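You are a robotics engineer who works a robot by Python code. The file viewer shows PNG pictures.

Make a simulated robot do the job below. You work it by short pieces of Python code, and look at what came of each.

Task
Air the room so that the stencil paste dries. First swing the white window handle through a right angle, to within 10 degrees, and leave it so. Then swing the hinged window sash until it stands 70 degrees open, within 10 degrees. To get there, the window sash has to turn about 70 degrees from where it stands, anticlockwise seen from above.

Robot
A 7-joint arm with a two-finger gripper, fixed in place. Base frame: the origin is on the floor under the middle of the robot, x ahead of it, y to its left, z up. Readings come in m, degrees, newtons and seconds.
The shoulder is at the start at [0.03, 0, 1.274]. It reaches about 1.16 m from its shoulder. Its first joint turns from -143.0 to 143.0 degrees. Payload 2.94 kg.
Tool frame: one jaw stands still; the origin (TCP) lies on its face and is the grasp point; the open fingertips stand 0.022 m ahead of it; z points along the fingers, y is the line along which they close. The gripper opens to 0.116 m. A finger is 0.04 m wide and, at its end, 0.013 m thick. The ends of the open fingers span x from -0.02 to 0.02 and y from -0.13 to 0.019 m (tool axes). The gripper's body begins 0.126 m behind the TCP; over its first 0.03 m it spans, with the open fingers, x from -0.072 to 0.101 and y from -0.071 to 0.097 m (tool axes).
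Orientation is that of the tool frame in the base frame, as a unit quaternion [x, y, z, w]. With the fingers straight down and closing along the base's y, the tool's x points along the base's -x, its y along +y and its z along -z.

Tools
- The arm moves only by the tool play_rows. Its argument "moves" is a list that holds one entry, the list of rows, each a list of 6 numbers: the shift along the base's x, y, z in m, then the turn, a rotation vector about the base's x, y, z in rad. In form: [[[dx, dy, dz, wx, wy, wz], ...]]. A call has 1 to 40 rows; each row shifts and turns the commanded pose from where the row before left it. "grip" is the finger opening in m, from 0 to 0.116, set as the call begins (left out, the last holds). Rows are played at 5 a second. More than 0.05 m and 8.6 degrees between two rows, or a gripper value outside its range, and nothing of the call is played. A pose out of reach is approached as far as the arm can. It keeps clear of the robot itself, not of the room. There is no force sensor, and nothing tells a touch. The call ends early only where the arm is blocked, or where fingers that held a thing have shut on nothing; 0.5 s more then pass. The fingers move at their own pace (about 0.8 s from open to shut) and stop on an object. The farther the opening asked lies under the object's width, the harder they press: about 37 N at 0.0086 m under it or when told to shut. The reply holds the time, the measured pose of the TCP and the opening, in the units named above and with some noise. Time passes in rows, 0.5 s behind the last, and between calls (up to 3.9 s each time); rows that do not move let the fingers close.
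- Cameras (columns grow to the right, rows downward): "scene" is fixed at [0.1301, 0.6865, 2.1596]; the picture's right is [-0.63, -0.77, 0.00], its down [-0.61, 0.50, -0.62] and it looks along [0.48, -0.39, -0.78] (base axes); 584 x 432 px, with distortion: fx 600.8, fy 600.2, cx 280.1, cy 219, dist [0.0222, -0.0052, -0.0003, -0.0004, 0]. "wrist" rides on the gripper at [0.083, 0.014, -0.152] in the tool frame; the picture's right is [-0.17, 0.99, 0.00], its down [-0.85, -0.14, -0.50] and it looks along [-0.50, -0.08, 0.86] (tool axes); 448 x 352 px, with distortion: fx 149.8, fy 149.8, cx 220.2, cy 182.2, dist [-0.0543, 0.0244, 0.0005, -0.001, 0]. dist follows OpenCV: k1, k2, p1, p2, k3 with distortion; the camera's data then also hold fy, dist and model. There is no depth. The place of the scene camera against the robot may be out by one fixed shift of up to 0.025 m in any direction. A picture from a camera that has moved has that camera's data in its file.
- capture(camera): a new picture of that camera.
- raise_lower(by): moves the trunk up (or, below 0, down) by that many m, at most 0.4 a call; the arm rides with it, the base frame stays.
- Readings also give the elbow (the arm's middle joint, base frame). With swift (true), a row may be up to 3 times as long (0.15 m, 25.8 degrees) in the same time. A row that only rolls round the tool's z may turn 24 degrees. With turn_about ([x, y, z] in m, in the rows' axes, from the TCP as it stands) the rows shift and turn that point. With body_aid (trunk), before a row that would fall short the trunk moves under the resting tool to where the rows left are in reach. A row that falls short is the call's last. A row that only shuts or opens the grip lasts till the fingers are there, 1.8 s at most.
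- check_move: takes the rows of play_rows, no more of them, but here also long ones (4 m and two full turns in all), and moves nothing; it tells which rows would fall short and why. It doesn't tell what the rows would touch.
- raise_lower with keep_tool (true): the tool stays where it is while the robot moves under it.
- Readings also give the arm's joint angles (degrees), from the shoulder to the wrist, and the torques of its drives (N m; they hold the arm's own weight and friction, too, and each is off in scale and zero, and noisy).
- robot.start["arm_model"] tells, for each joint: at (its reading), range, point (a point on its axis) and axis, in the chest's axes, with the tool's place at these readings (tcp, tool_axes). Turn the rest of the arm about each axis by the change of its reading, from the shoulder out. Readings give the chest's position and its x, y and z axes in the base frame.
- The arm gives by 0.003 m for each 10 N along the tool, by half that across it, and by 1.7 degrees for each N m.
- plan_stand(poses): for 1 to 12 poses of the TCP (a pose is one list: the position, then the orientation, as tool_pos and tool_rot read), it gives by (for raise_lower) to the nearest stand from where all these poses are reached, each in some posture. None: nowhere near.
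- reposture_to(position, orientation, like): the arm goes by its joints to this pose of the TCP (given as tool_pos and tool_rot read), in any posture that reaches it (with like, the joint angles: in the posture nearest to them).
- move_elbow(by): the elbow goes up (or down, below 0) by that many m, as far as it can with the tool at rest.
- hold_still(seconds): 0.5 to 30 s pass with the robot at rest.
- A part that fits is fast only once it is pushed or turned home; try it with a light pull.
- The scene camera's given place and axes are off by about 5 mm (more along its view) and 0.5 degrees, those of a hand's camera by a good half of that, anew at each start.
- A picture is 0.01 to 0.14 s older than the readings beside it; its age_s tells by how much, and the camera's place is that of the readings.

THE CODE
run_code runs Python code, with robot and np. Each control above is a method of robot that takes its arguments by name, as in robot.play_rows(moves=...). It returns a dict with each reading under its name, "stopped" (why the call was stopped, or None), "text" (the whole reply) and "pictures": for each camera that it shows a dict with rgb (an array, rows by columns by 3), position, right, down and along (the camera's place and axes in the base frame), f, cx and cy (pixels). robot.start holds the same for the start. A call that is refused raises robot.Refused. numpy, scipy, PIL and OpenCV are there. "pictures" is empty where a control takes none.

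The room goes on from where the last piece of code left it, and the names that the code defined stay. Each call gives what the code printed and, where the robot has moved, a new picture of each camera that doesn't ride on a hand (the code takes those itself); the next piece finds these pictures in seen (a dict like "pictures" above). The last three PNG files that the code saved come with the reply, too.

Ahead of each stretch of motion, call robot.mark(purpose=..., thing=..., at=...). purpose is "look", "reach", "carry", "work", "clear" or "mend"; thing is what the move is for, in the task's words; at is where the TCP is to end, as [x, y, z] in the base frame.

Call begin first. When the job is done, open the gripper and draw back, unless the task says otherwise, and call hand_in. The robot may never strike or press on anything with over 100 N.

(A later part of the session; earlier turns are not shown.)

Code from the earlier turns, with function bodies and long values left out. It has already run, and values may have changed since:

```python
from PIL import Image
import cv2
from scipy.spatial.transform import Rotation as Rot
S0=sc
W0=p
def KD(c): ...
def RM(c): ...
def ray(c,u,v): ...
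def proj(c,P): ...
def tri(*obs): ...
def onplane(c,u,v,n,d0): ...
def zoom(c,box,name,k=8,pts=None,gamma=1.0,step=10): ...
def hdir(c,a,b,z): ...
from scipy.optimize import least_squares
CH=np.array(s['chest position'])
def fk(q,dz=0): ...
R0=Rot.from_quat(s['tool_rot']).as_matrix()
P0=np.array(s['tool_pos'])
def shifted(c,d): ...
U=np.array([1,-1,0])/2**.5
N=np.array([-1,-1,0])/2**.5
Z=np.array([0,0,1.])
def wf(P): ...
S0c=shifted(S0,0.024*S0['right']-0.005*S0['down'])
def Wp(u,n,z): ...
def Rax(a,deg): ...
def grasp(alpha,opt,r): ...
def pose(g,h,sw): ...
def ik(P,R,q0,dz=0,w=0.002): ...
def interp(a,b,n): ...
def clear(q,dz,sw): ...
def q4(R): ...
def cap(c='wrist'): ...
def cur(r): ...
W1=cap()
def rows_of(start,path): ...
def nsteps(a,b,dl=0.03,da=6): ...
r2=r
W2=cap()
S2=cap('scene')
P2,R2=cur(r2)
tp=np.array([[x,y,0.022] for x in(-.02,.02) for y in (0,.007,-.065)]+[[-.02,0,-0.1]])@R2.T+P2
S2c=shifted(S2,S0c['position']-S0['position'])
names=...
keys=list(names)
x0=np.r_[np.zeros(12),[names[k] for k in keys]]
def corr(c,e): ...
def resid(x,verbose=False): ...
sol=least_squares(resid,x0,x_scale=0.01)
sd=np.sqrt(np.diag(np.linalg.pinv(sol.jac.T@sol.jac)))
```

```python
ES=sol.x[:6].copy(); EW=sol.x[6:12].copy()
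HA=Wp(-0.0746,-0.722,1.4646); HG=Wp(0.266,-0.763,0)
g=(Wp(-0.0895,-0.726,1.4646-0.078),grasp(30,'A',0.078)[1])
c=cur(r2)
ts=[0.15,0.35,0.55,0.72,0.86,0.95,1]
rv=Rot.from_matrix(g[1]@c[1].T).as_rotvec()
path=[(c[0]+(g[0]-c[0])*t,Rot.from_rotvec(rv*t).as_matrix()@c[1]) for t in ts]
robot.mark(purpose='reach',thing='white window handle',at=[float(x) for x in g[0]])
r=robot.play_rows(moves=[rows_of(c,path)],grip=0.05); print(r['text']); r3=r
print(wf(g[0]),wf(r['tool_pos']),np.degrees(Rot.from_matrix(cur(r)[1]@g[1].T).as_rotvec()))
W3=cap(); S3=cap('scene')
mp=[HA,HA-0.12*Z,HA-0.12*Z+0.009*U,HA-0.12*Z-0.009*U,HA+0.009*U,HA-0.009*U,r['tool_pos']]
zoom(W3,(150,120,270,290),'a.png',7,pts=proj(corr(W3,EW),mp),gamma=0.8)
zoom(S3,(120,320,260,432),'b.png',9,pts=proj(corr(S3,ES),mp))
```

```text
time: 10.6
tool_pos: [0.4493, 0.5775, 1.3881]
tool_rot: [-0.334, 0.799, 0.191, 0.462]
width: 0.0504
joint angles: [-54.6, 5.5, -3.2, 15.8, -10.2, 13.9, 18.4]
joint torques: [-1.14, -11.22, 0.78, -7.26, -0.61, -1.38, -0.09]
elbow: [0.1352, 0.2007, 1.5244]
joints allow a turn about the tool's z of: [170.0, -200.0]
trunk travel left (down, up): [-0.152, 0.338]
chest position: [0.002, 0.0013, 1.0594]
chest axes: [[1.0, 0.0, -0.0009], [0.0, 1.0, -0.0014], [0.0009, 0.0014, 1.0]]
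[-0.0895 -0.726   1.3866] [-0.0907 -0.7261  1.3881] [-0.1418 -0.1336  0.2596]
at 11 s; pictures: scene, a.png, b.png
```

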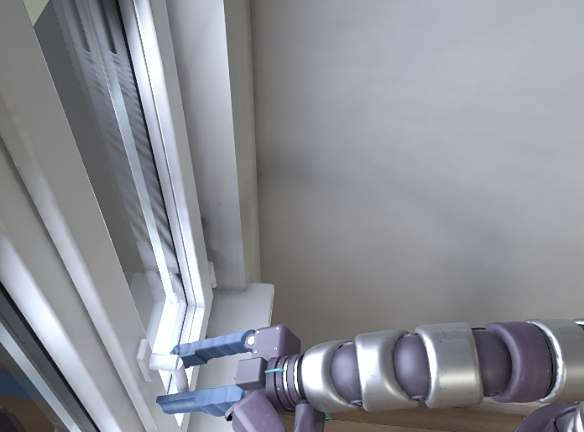

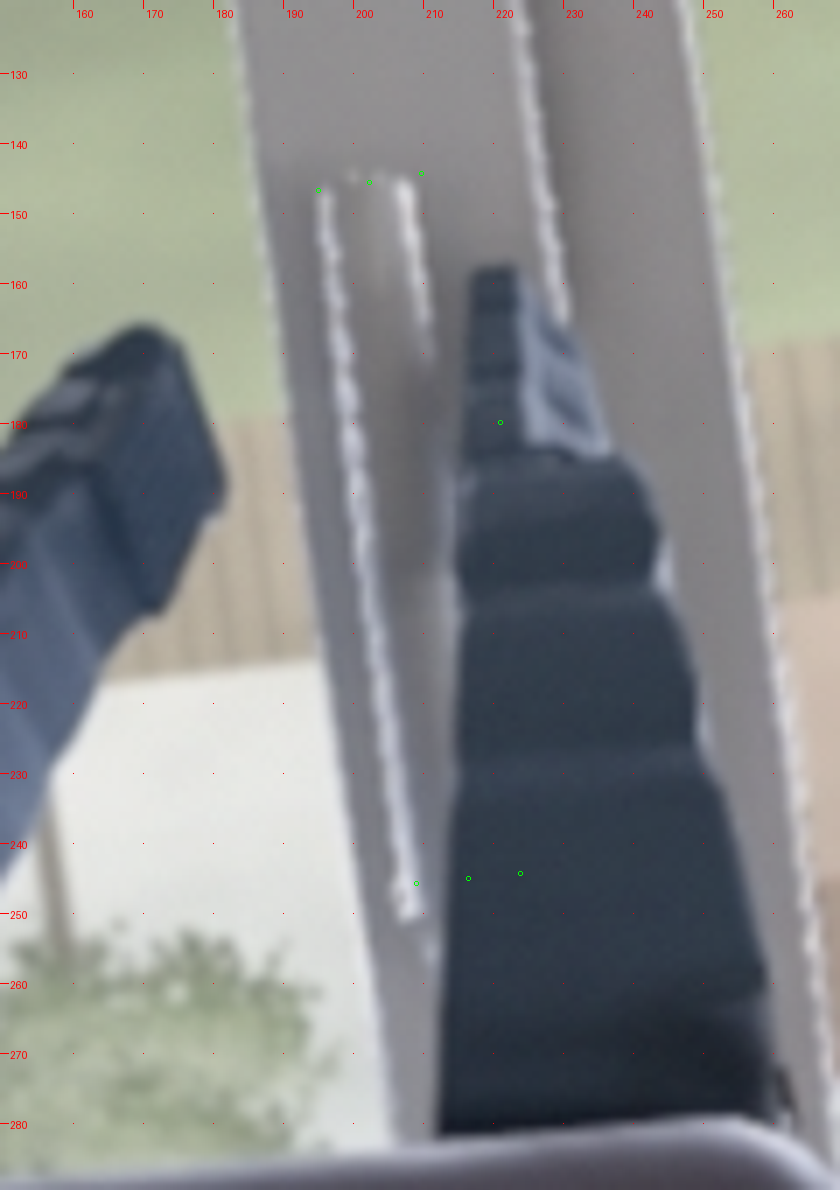

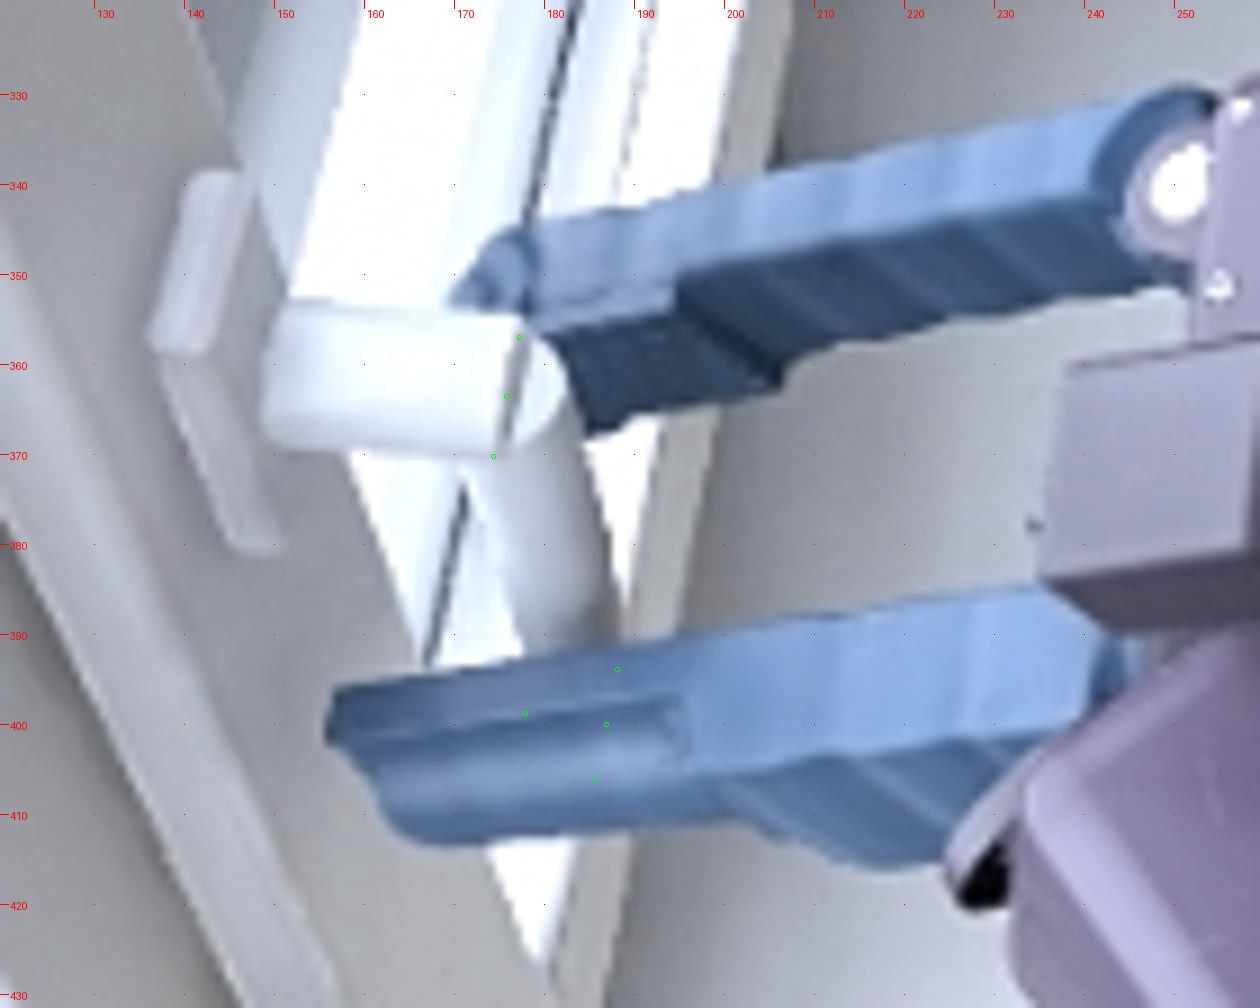

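```python
robot.mark(purpose='reach',thing='white window handle',at=[float(x) for x in g[0]+0.0065*U])
d=0.0065*U
r=robot.play_rows(moves=[[list(map(float,d))+[0,0,0],[0]*6,[0]*6,[0]*6]],grip=0.0); print(r['text']); r4=r
print(wf(r['tool_pos']),np.degrees(Rot.from_matrix(cur(r)[1]@g[1].T).as_rotvec()))
W4=cap(); S4=cap('scene')
zoom(W4,(150,120,270,290),'a.png',6,pts=proj(corr(W4,EW),mp),gamma=0.8)
zoom(S4,(120,320,260,432),'b.png',7,pts=proj(corr(S4,ES),mp))
```

```text
time: 11.5
tool_pos: [0.4535, 0.5738, 1.3878]
tool_rot: [-0.336, 0.799, 0.191, 0.461]
width: 0.016
joint angles: [-54.7, 5.5, -2.6, 15.9, -10.4, 13.8, 17.3]
joint torques: [0.21, -12.98, 1.47, -7.28, -1.22, -0.18, -0.06]
elbow: [0.1371, 0.1967, 1.5225]
joints allow a turn about the tool's z of: [170.0, -200.0]
trunk travel left (down, up): [-0.152, 0.338]
chest position: [0.0016, 0.0023, 1.0592]
chest axes: [[1.0, 0.0001, -0.0008], [-0.0001, 1.0, -0.0017], [0.0008, 0.0017, 1.0]]
[-0.0851 -0.7264  1.3878] [-0.2856 -0.0858  0.4649]
at 12 s; pictures: scene, a.png, b.png
```

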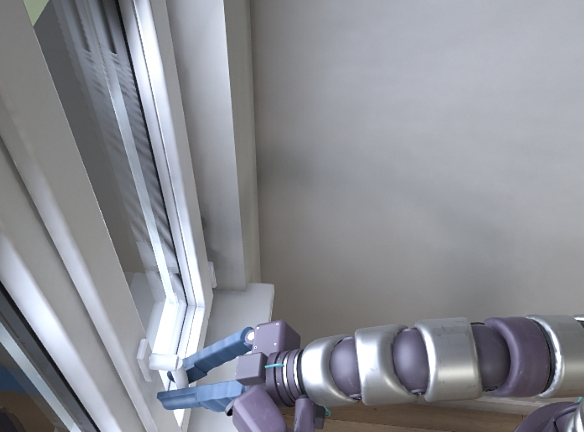

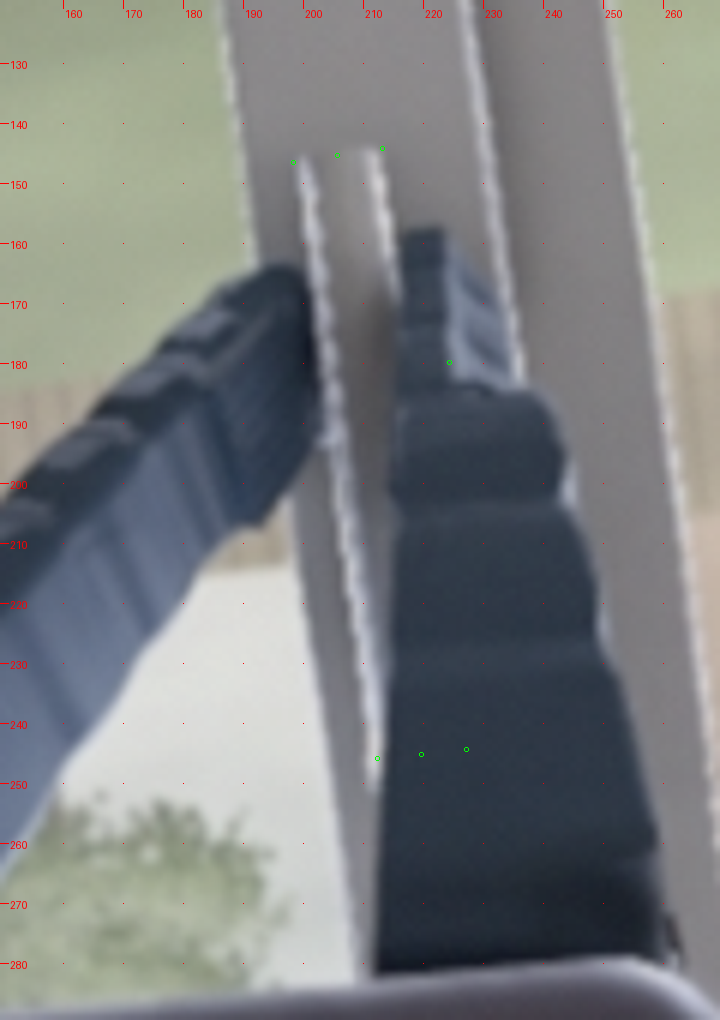

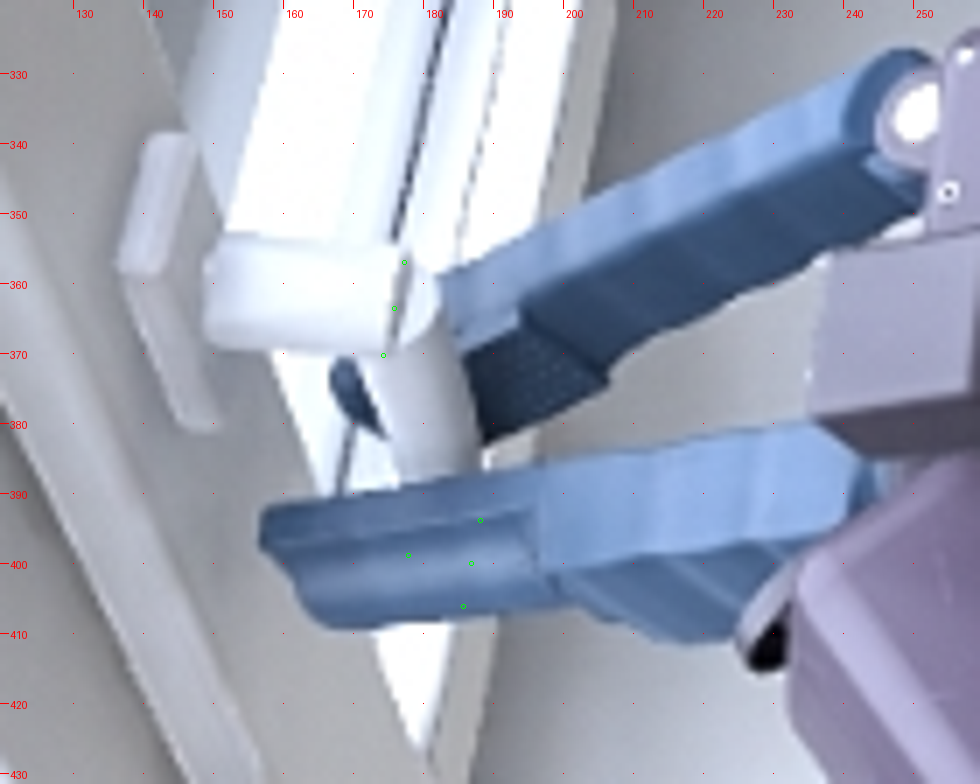

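```python
NA=Rax(Z,-0.3)@N
def hturn(c,deg):
    A=Rax(NA,deg); return HA+A@(c[0]-HA),A@c[1]
G=cur(r4)
robot.mark(purpose='work',thing='white window handle',at=[float(x) for x in hturn(G,90)[0]])
path=[hturn(G,a) for a in (2,4.5,7)]
r=robot.play_rows(moves=[rows_of(G,path)]); print(r['text']); r5=r
def err(r,t): 
    print('pos err (u,n,z)',wf(np.array(r['tool_pos'])-t[0]),'rot err',wf(np.degrees(Rot.from_matrix(cur(r)[1]@t[1].T).as_rotvec())))
err(r,path[-1])
W5=cap()
zoom(W5,(150,120,270,290),'a.png',6,gamma=0.8)
```

```text
time: 12.5
tool_pos: [0.452, 0.5731, 1.3879]
tool_rot: [-0.357, 0.788, 0.156, 0.478]
width: 0.016
joint angles: [-53.6, 5.4, -4.1, 16.0, -11.6, 13.9, 16.2]
joint torques: [12.83, -17.81, 10.66, -4.36, -8.76, 6.67, -0.74]
elbow: [0.1317, 0.2019, 1.5256]
joints allow a turn about the tool's z of: [170.0, -200.0]
trunk travel left (down, up): [-0.152, 0.338]
chest position: [-0.0021, 0.0055, 1.0589]
chest axes: [[1.0, 0.0013, 0.0011], [-0.0013, 1.0, -0.0042], [-0.0011, 0.0042, 1.0]]
pos err (u,n,z) [-0.01    0.0015  0.0008] rot err [ 0.4001 -1.7953  0.1493]
at 13 s; pictures: scene, a.png
```

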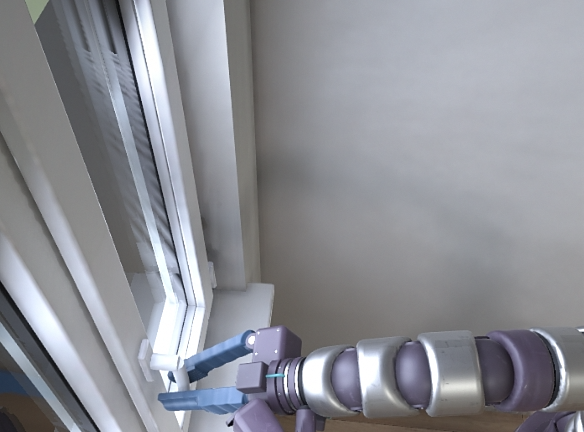

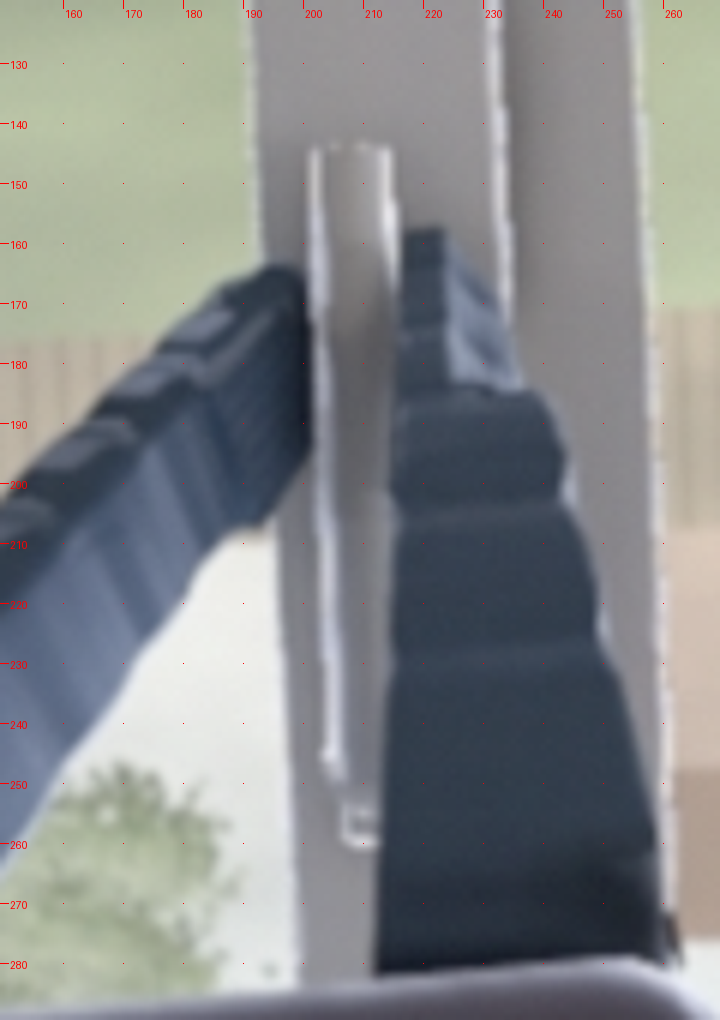

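```python
def rect(c,n,u0,u1,z0,z1,res=0.00025):
    us=np.arange(u0,u1,res); zs=np.arange(z1,z0,-res)
    uu,zz=np.meshgrid(us,zs); P=uu[...,None]*U+n*N+zz[...,None]*Z
    px=proj(c,P.reshape(-1,3)).reshape(*uu.shape,2).astype(np.float32)
    return cv2.remap(c['rgb'],px[...,0],px[...,1],cv2.INTER_CUBIC),us,zs
W5b=cap(); S5=cap('scene')
ims=[]
for nm,Wx in (('W3',W3),('W4',W4),('W5',W5),('W5b',W5b)):
    c=corr(Wx,EW)
    im,us,zs=rect(c,-0.722,-0.115,-0.035,1.30,1.49); ims.append(im)
    im2,us2,zs2=rect(c,-0.768,-0.125,-0.025,1.28,1.33)
    def peak(im,us,zs,za,zb,ua,ub):
        pr=im[(zs>za)&(zs<zb)].astype(float).mean((0,2)); m=(us>ua)&(us<ub); return us[m][pr[m].argmax()]
    a=peak(im,us,zs,1.347,1.357,-0.09,-0.078); b=peak(im,us,zs,1.347,1.357,-0.072,-0.06); e=peak(im2,us2,zs2,1.28,1.33,-0.115,-0.095)
    print(nm,round(a,4),round(b,4),round(e,4),'tip centre rel. to stile edge',round((a+b)/2-e,4))
Image.fromarray(np.hstack(ims)).save('a.png')
Image.fromarray(np.hstack([cv2.resize(x['rgb'][335:410,130:200],None,fx=7,fy=7,interpolation=cv2.INTER_CUBIC) for x in (S3,S4,S5)])).save('b.png')
def wrench(r,r0):
    q=np.array(r['joint angles']); p,R,pts,ax=fk(q,r['chest position'][2]-CH[2]); ax=ax/np.linalg.norm(ax,axis=1)[:,None]
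    J=np.hstack([np.cross(ax,p-pts),ax]); dt=np.array(r['joint torques'])-np.array(r0['joint torques'])
    w=np.linalg.lstsq(np.vstack([J,np.diag([0,0,0,.3,.3,.3])]),np.r_[dt,np.zeros(6)],rcond=None)[0]
    return wf(w[:3]),wf(w[3:])
print(wrench(r4,r3),wrench(r5,r3))
```

```text
W3 -0.0805 -0.0662 -0.1032 tip centre rel. to stile edge 0.0299
W4 -0.0817 -0.0675 -0.1047 tip centre rel. to stile edge 0.0301
W5 -0.08 -0.0657 -0.1037 tip centre rel. to stile edge 0.0309
W5b -0.08 -0.0657 -0.1037 tip centre rel. to stile edge 0.0309
(array([2.4841, 2.4257, 4.4327]), array([-1.4499, -0.0647, -0.0318])) (array([32.043 ,  9.1201, 21.5327]), array([-9.1472, -2.0026,  3.955 ]))
at 13 s; pictures: a.png, b.png
```

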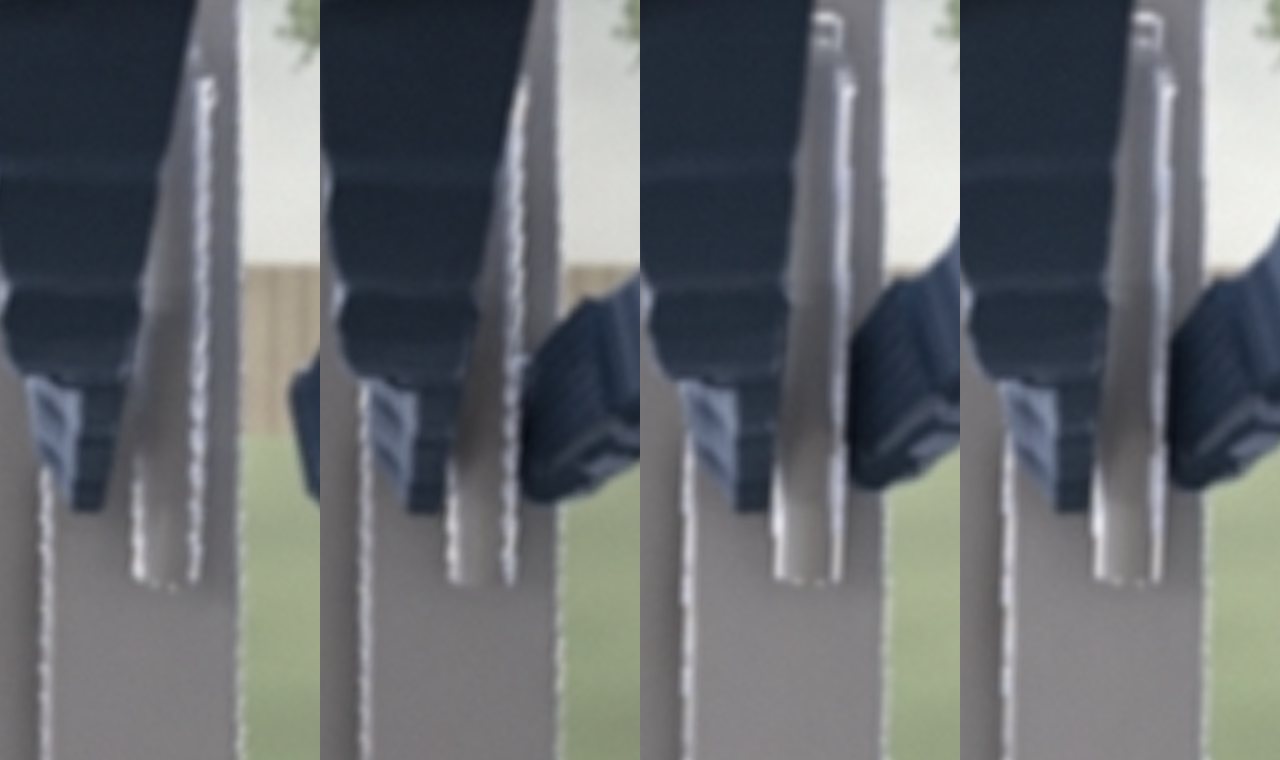

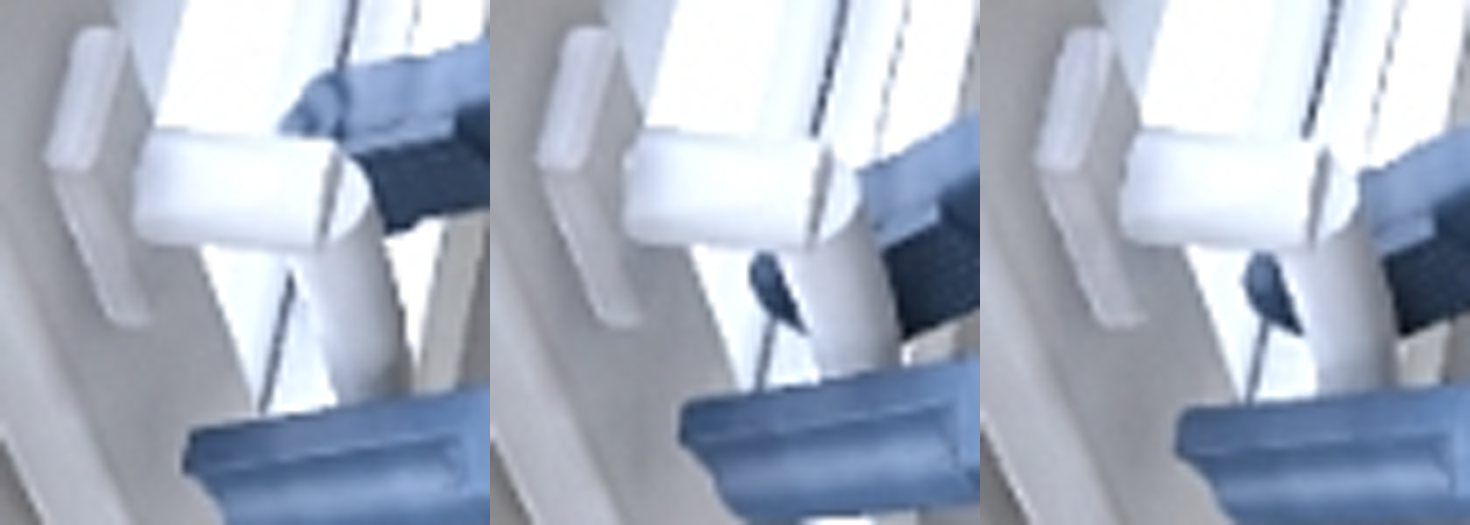

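```python
robot.mark(purpose='work',thing='white window handle',at=[float(x) for x in hturn(G,-7)[0]])
path=[hturn(G,a) for a in (3.5,0)]
r=robot.play_rows(moves=[rows_of(hturn(G,7),path)]); print(r['text']); r6=r
err(r,path[-1])
if abs(r['joint torques'][0])<6:
    path=[hturn(G,a) for a in (-2,-4.5,-7)]
    r=robot.play_rows(moves=[rows_of(G,path)]); print(r['text']); r7=r
    err(r,path[-1])
W7=cap()
Image.fromarray(rect(corr(W7,EW),-0.722,-0.135,-0.015,1.30,1.49)[0]).save('a.png')
```

```text
time: 13.4
tool_pos: [0.4533, 0.573, 1.3883]
tool_rot: [-0.334, 0.798, 0.19, 0.464]
width: 0.016
joint angles: [-54.5, 5.3, -2.9, 16.1, -10.3, 13.6, 17.7]
joint torques: [1.23, -14.19, 2.55, -10.06, -1.83, -1.61, 0.03]
elbow: [0.1388, 0.1986, 1.5221]
joints allow a turn about the tool's z of: [170.0, -200.0]
trunk travel left (down, up): [-0.152, 0.338]
chest position: [0.0007, 0.0012, 1.0589]
chest axes: [[1.0, -0.0011, -0.0005], [0.0011, 1.0, -0.002], [0.0005, 0.002, 1.0]]
pos err (u,n,z) [0.0004 0.0007 0.0005] rot err [ 0.335   0.1207 -0.2631]
time: 14.3
tool_pos: [0.4525, 0.5747, 1.3886]
tool_rot: [-0.316, 0.806, 0.217, 0.45]
width: 0.0183
joint angles: [-55.1, 5.5, -2.0, 15.9, -9.2, 13.7, 19.1]
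joint torques: [-7.44, -11.43, -2.93, -12.94, 4.79, -6.54, 1.06]
elbow: [0.1446, 0.1983, 1.5245]
joints allow a turn about the tool's z of: [170.0, -200.0]
trunk travel left (down, up): [-0.152, 0.338]
chest position: [0.003, 0.0002, 1.0593]
chest axes: [[1.0, -0.0008, -0.0019], [0.0008, 1.0, -0.0002], [0.0019, 0.0002, 1.0]]
pos err (u,n,z) [ 0.0079  0.0001 -0.0011] rot err [-0.0348  2.984  -0.4864]
at 14 s; pictures: scene, a.png
```

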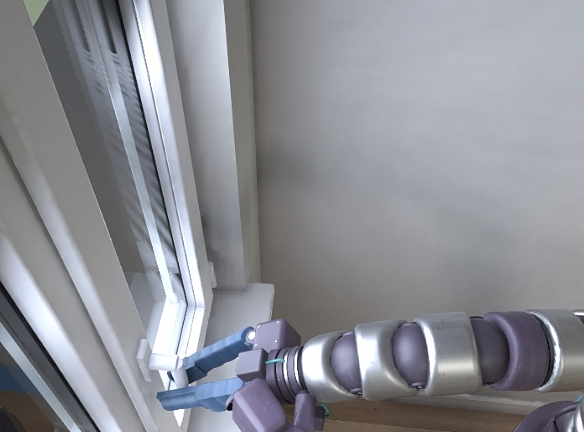

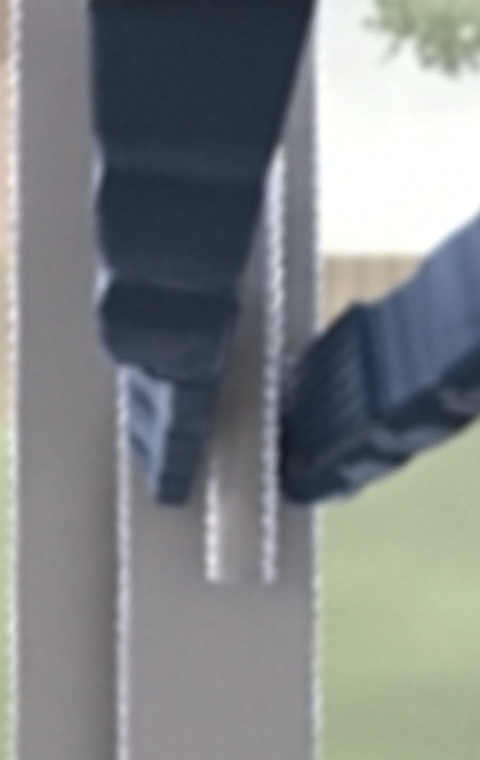

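```python
robot.mark(purpose='work',thing='white window handle',at=[float(x) for x in hturn(G,90)[0]])
path=[hturn(G,a) for a in (-2,3,7,10,12,14)]
r=robot.play_rows(moves=[rows_of(hturn(G,-7),path)]); print(r['text']); r8=r
err(r,path[-1])
W8=cap()
Image.fromarray(rect(corr(W8,EW),-0.722,-0.135,0.015,1.30,1.52)[0]).save('a.png')
```

```text
time: 16.0
tool_pos: [0.4598, 0.5674, 1.387]
tool_rot: [-0.385, 0.771, 0.1, 0.497]
width: 0.0162
joint angles: [-52.1, 5.4, -6.0, 15.9, -13.7, 14.3, 14.0]
joint torques: [14.31, -26.08, 13.52, -5.22, -9.92, 9.19, -0.39]
elbow: [0.1223, 0.2128, 1.5179]
joints allow a turn about the tool's z of: [170.0, -200.0]
trunk travel left (down, up): [-0.152, 0.338]
chest position: [-0.0015, 0.0059, 1.058]
chest axes: [[1.0, 0.0003, 0.0012], [-0.0003, 1.0, -0.0055], [-0.0012, 0.0055, 1.0]]
pos err (u,n,z) [-0.0099 -0.     -0.0005] rot err [ 0.3782 -1.0512  0.0148]
at 16 s; pictures: scene, a.png
```

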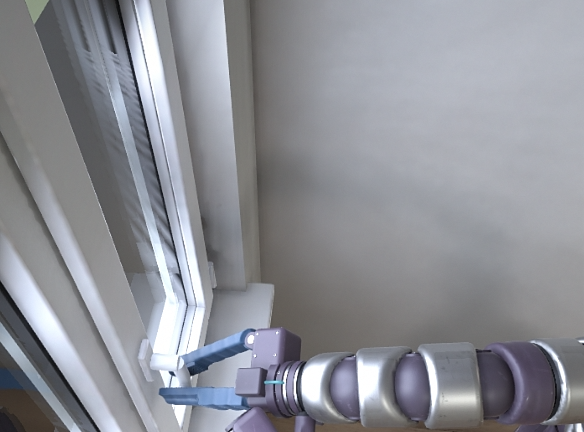

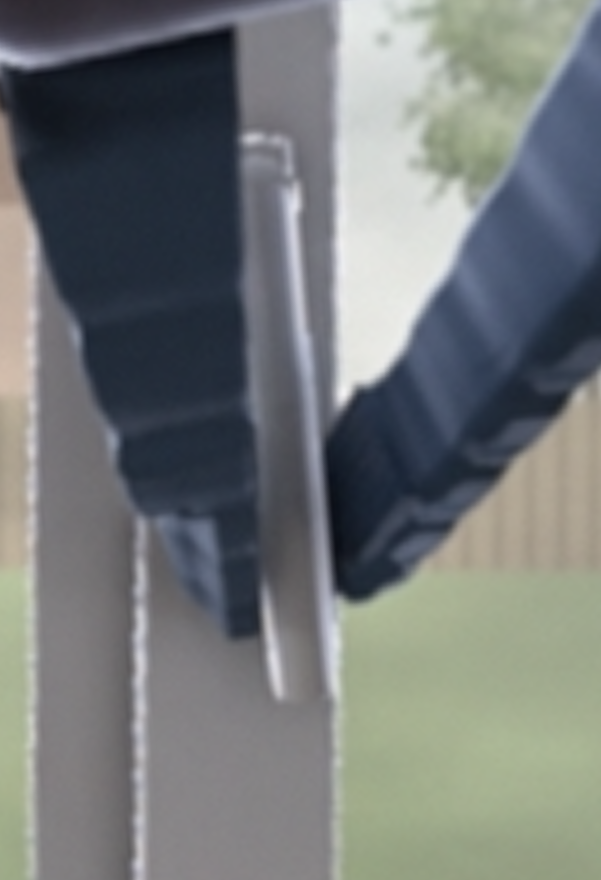

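```python
path=[hturn(G,a) for a in np.arange(18,51,4)]
r=robot.play_rows(moves=[rows_of(hturn(G,14),path)]); print(r['text']); r9=r
err(r,path[-1])
W9=cap(); S9=cap('scene')
Image.fromarray(np.hstack([rect(corr(W9,EW),n,-0.135,0.045,1.33,1.53)[0] for n in (-0.718,-0.756)])).save('a.png')
zoom(S9,(120,290,260,410),'b.png',7)
```

```text
time: 18.2
tool_pos: [0.4914, 0.5354, 1.4004]
tool_rot: [-0.495, 0.65, -0.153, 0.556]
width: 0.0162
joint angles: [-45.0, 5.1, -14.4, 16.4, -24.4, 14.2, 4.0]
joint torques: [10.64, -44.05, 13.52, -27.34, -11.37, 2.4, -0.63]
elbow: [0.0858, 0.2432, 1.4955]
joints allow a turn about the tool's z of: [190.0, -190.0]
trunk travel left (down, up): [-0.152, 0.338]
chest position: [0.0009, 0.005, 1.058]
chest axes: [[1.0, 0.0, 0.0001], [0.0, 1.0, -0.0049], [-0.0001, 0.0049, 1.0]]
pos err (u,n,z) [-0.0086  0.     -0.0068] rot err [ 0.4167 -1.7328  0.2376]
at 18 s; pictures: scene, a.png, b.png
```

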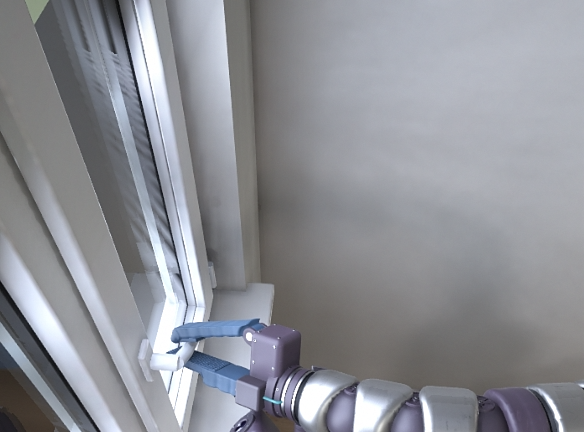

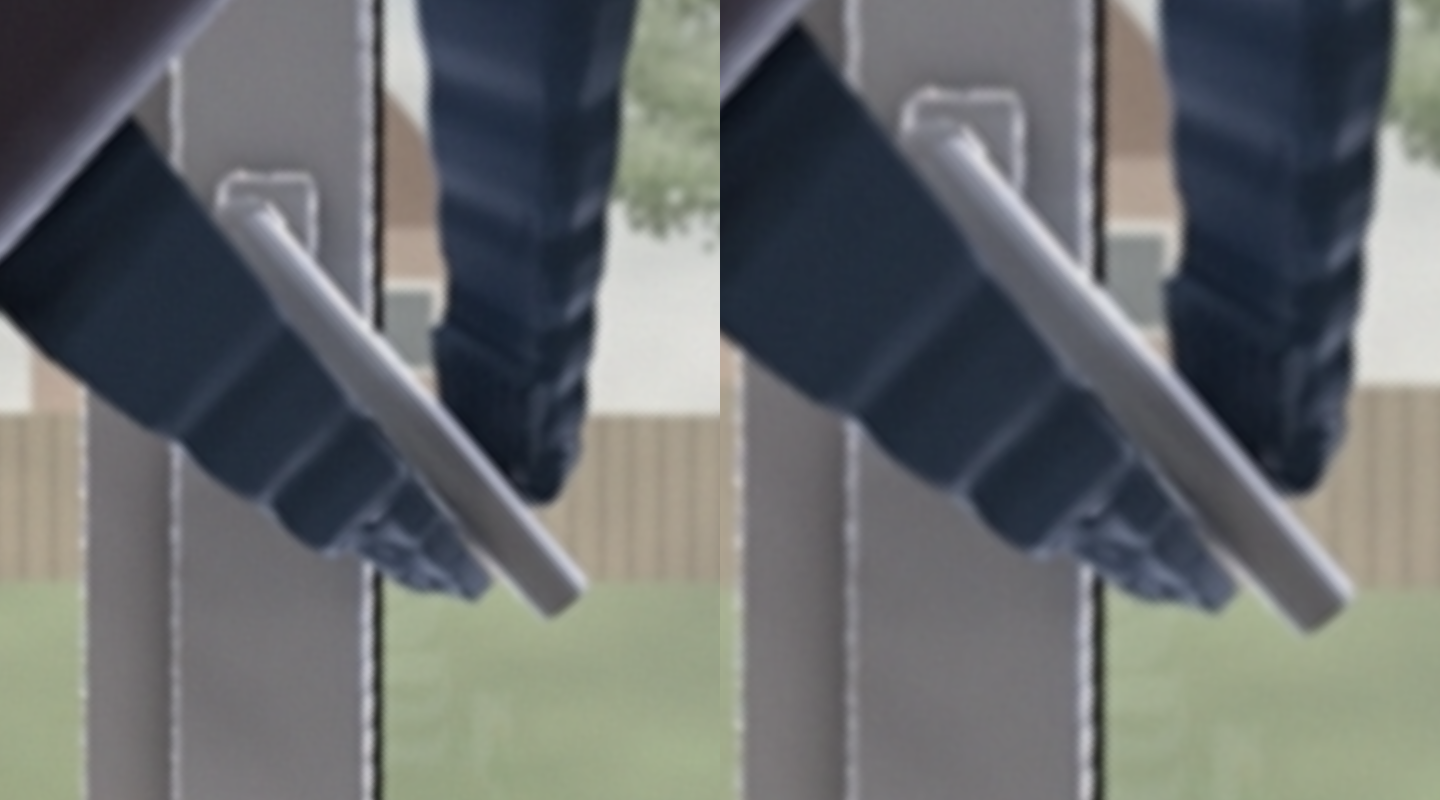

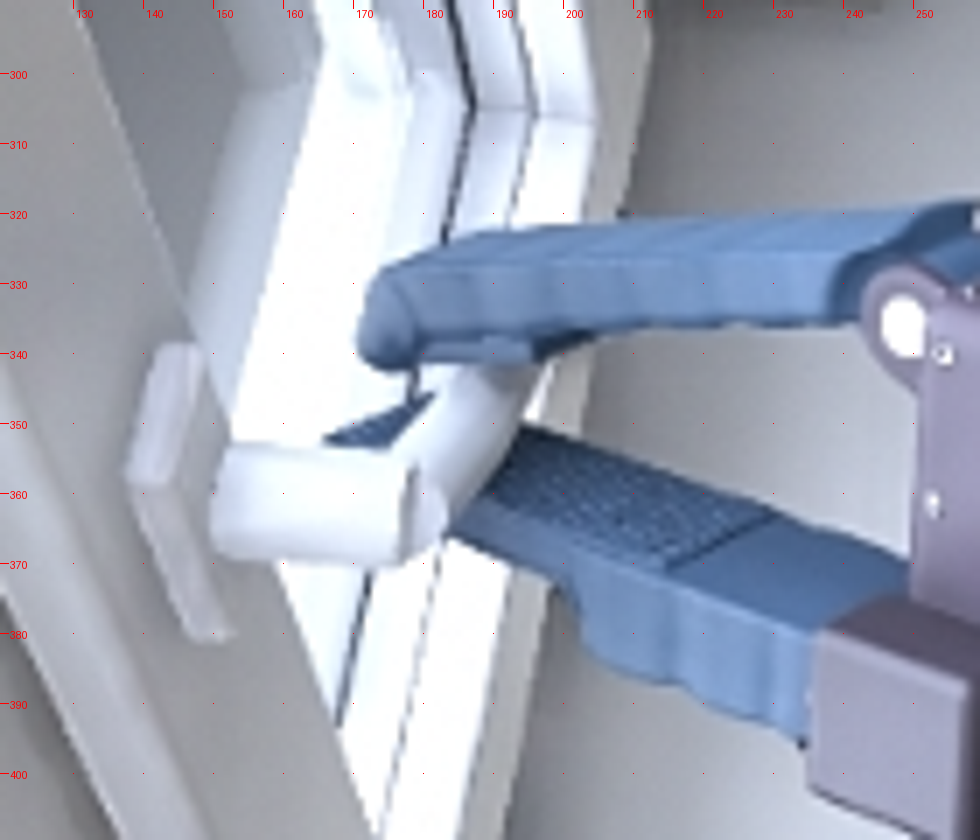

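```python
last=hturn(G,50)
HA=Wp(-0.0743,-0.722,1.4695)
angs=np.arange(53,84,3.75)
off=last[0]-hturn(G,50)[0]
path=[(hturn(G,a)[0]+off*max(0,1-(i+1)/3),hturn(G,a)[1]) for i,a in enumerate(angs)]
print(angs)
r=robot.play_rows(moves=[rows_of(last,path)]); print(r['text']); r10=r; last=path[-1]
err(r,path[-1])
W10=cap(); S10=cap('scene')
Image.fromarray(np.hstack([rect(corr(W10,EW),n,-0.125,0.075,1.37,1.55)[0] for n in (-0.716,-0.755)])).save('a.png')
zoom(S10,(120,270,260,390),'b.png',7)
```

```text
[53.   56.75 60.5  64.25 68.   71.75 75.5  79.25 83.  ]
time: 20.4
tool_pos: [0.5133, 0.5129, 1.4406]
tool_rot: [-0.557, 0.481, -0.378, 0.562]
width: 0.0162
joint angles: [-36.9, 4.0, -22.3, 17.3, -34.9, 12.2, -4.0]
joint torques: [6.73, -45.83, 16.09, -23.87, -9.93, 6.87, -0.52]
elbow: [0.0674, 0.2616, 1.4601]
joints allow a turn about the tool's z of: [200.0, -180.0]
trunk travel left (down, up): [-0.152, 0.338]
chest position: [0.0014, 0.0045, 1.058]
chest axes: [[1.0, 0.0, -0.0003], [0.0, 1.0, -0.0044], [0.0003, 0.0044, 1.0]]
pos err (u,n,z) [-0.0052  0.0003 -0.0082] rot err [ 0.0932 -1.5965  0.3545]
at 20 s; pictures: scene, a.png, b.png
```

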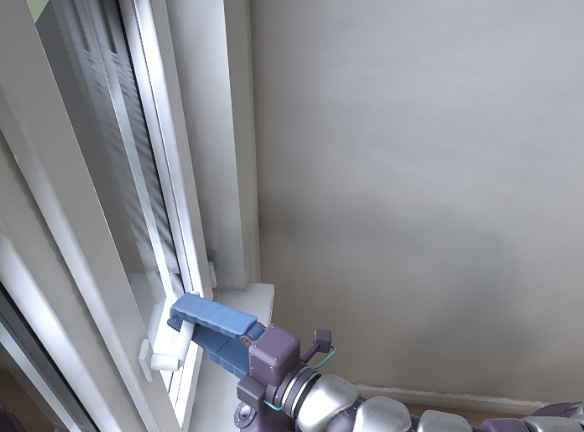

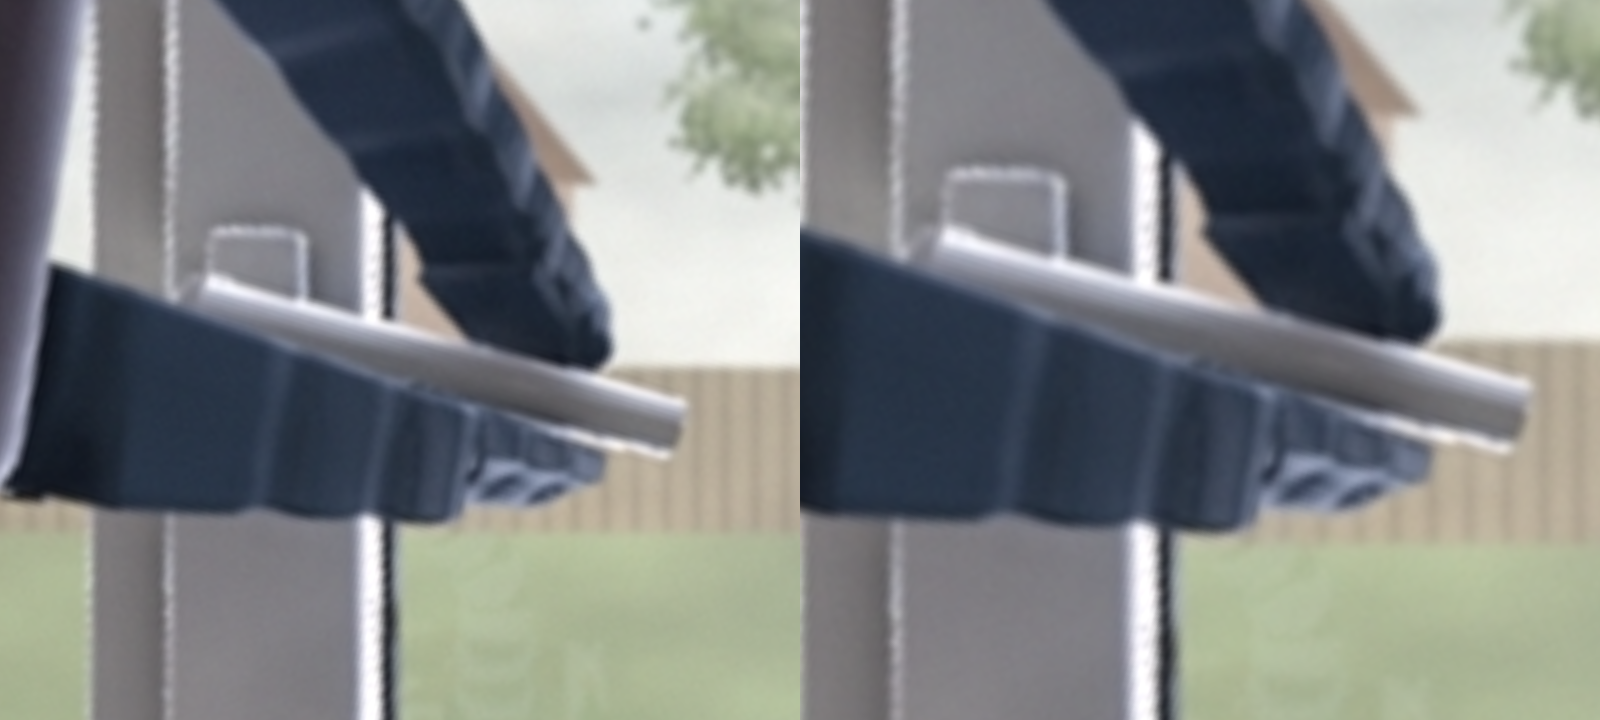

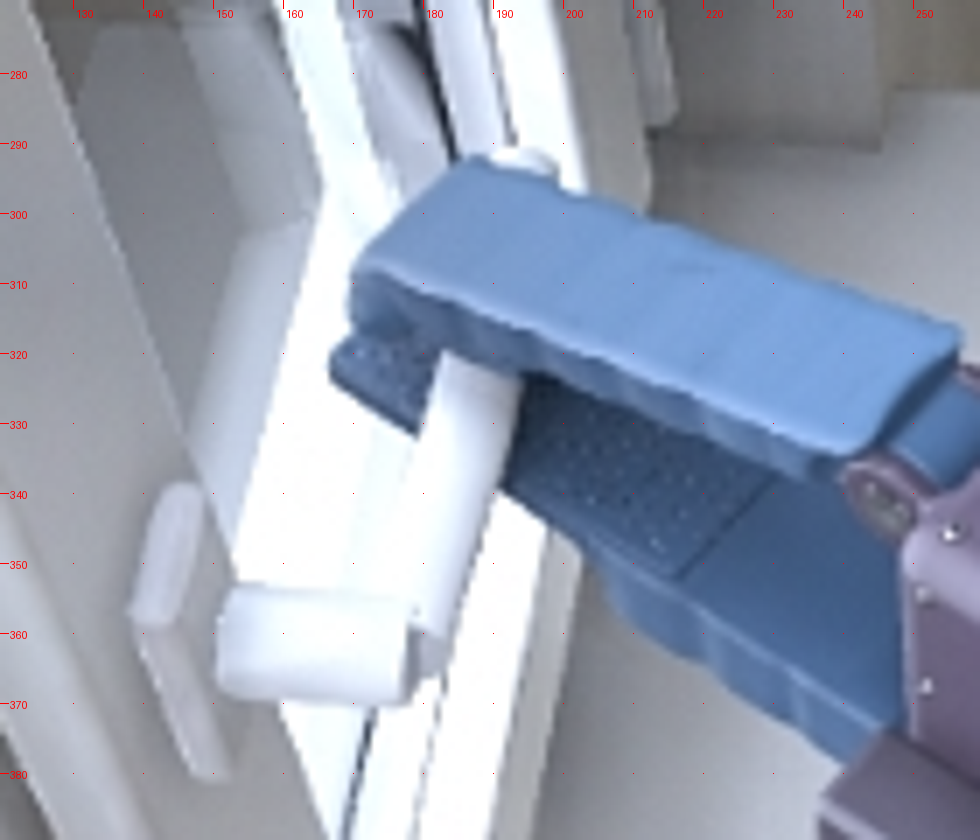

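```python
path=[hturn(G,a) for a in (86.5,90,93,95.5,97)]
r=robot.play_rows(moves=[rows_of(last,path)]); print(r['text']); r11=r; last=path[-1]
err(r,path[-1]); print(wf(r['tool_pos']),wf(hturn(G,90)[0]))
W11=cap(); S11=cap('scene')
Image.fromarray(rect(corr(W11,EW),-0.716,-0.125,0.075,1.37,1.55)[0]).save('a.png')
zoom(S11,(120,270,260,390),'b.png',7)
zoom(W11,(0,0,448,352),'c.png',3,step=20,pts=proj(corr(W11,EW),[HG+z*Z for z in np.arange(1.1,1.9,0.05)]))
```

```text
time: 21.9
tool_pos: [0.5168, 0.5088, 1.4584]
tool_rot: [0.567, -0.399, 0.465, -0.55]
width: 0.0162
joint angles: [-32.4, 3.3, -26.4, 17.6, -39.0, 11.1, -5.4]
joint torques: [5.8, -51.16, 18.39, -26.05, -10.06, 8.67, -0.78]
elbow: [0.0586, 0.2693, 1.44]
joints allow a turn about the tool's z of: [200.0, -180.0]
trunk travel left (down, up): [-0.152, 0.338]
chest position: [0.0017, 0.0062, 1.0587]
chest axes: [[1.0, 0.0, -0.0008], [0.0, 1.0, -0.0043], [0.0008, 0.0043, 1.0]]
pos err (u,n,z) [-0.0025  0.0007 -0.0103] rot err [ 0.1112 -1.775   0.0381]
[ 0.0057 -0.7252  1.4584] [ 0.0074 -0.7259  1.4587]
at 22 s; pictures: scene, a.png, b.png, c.png
```

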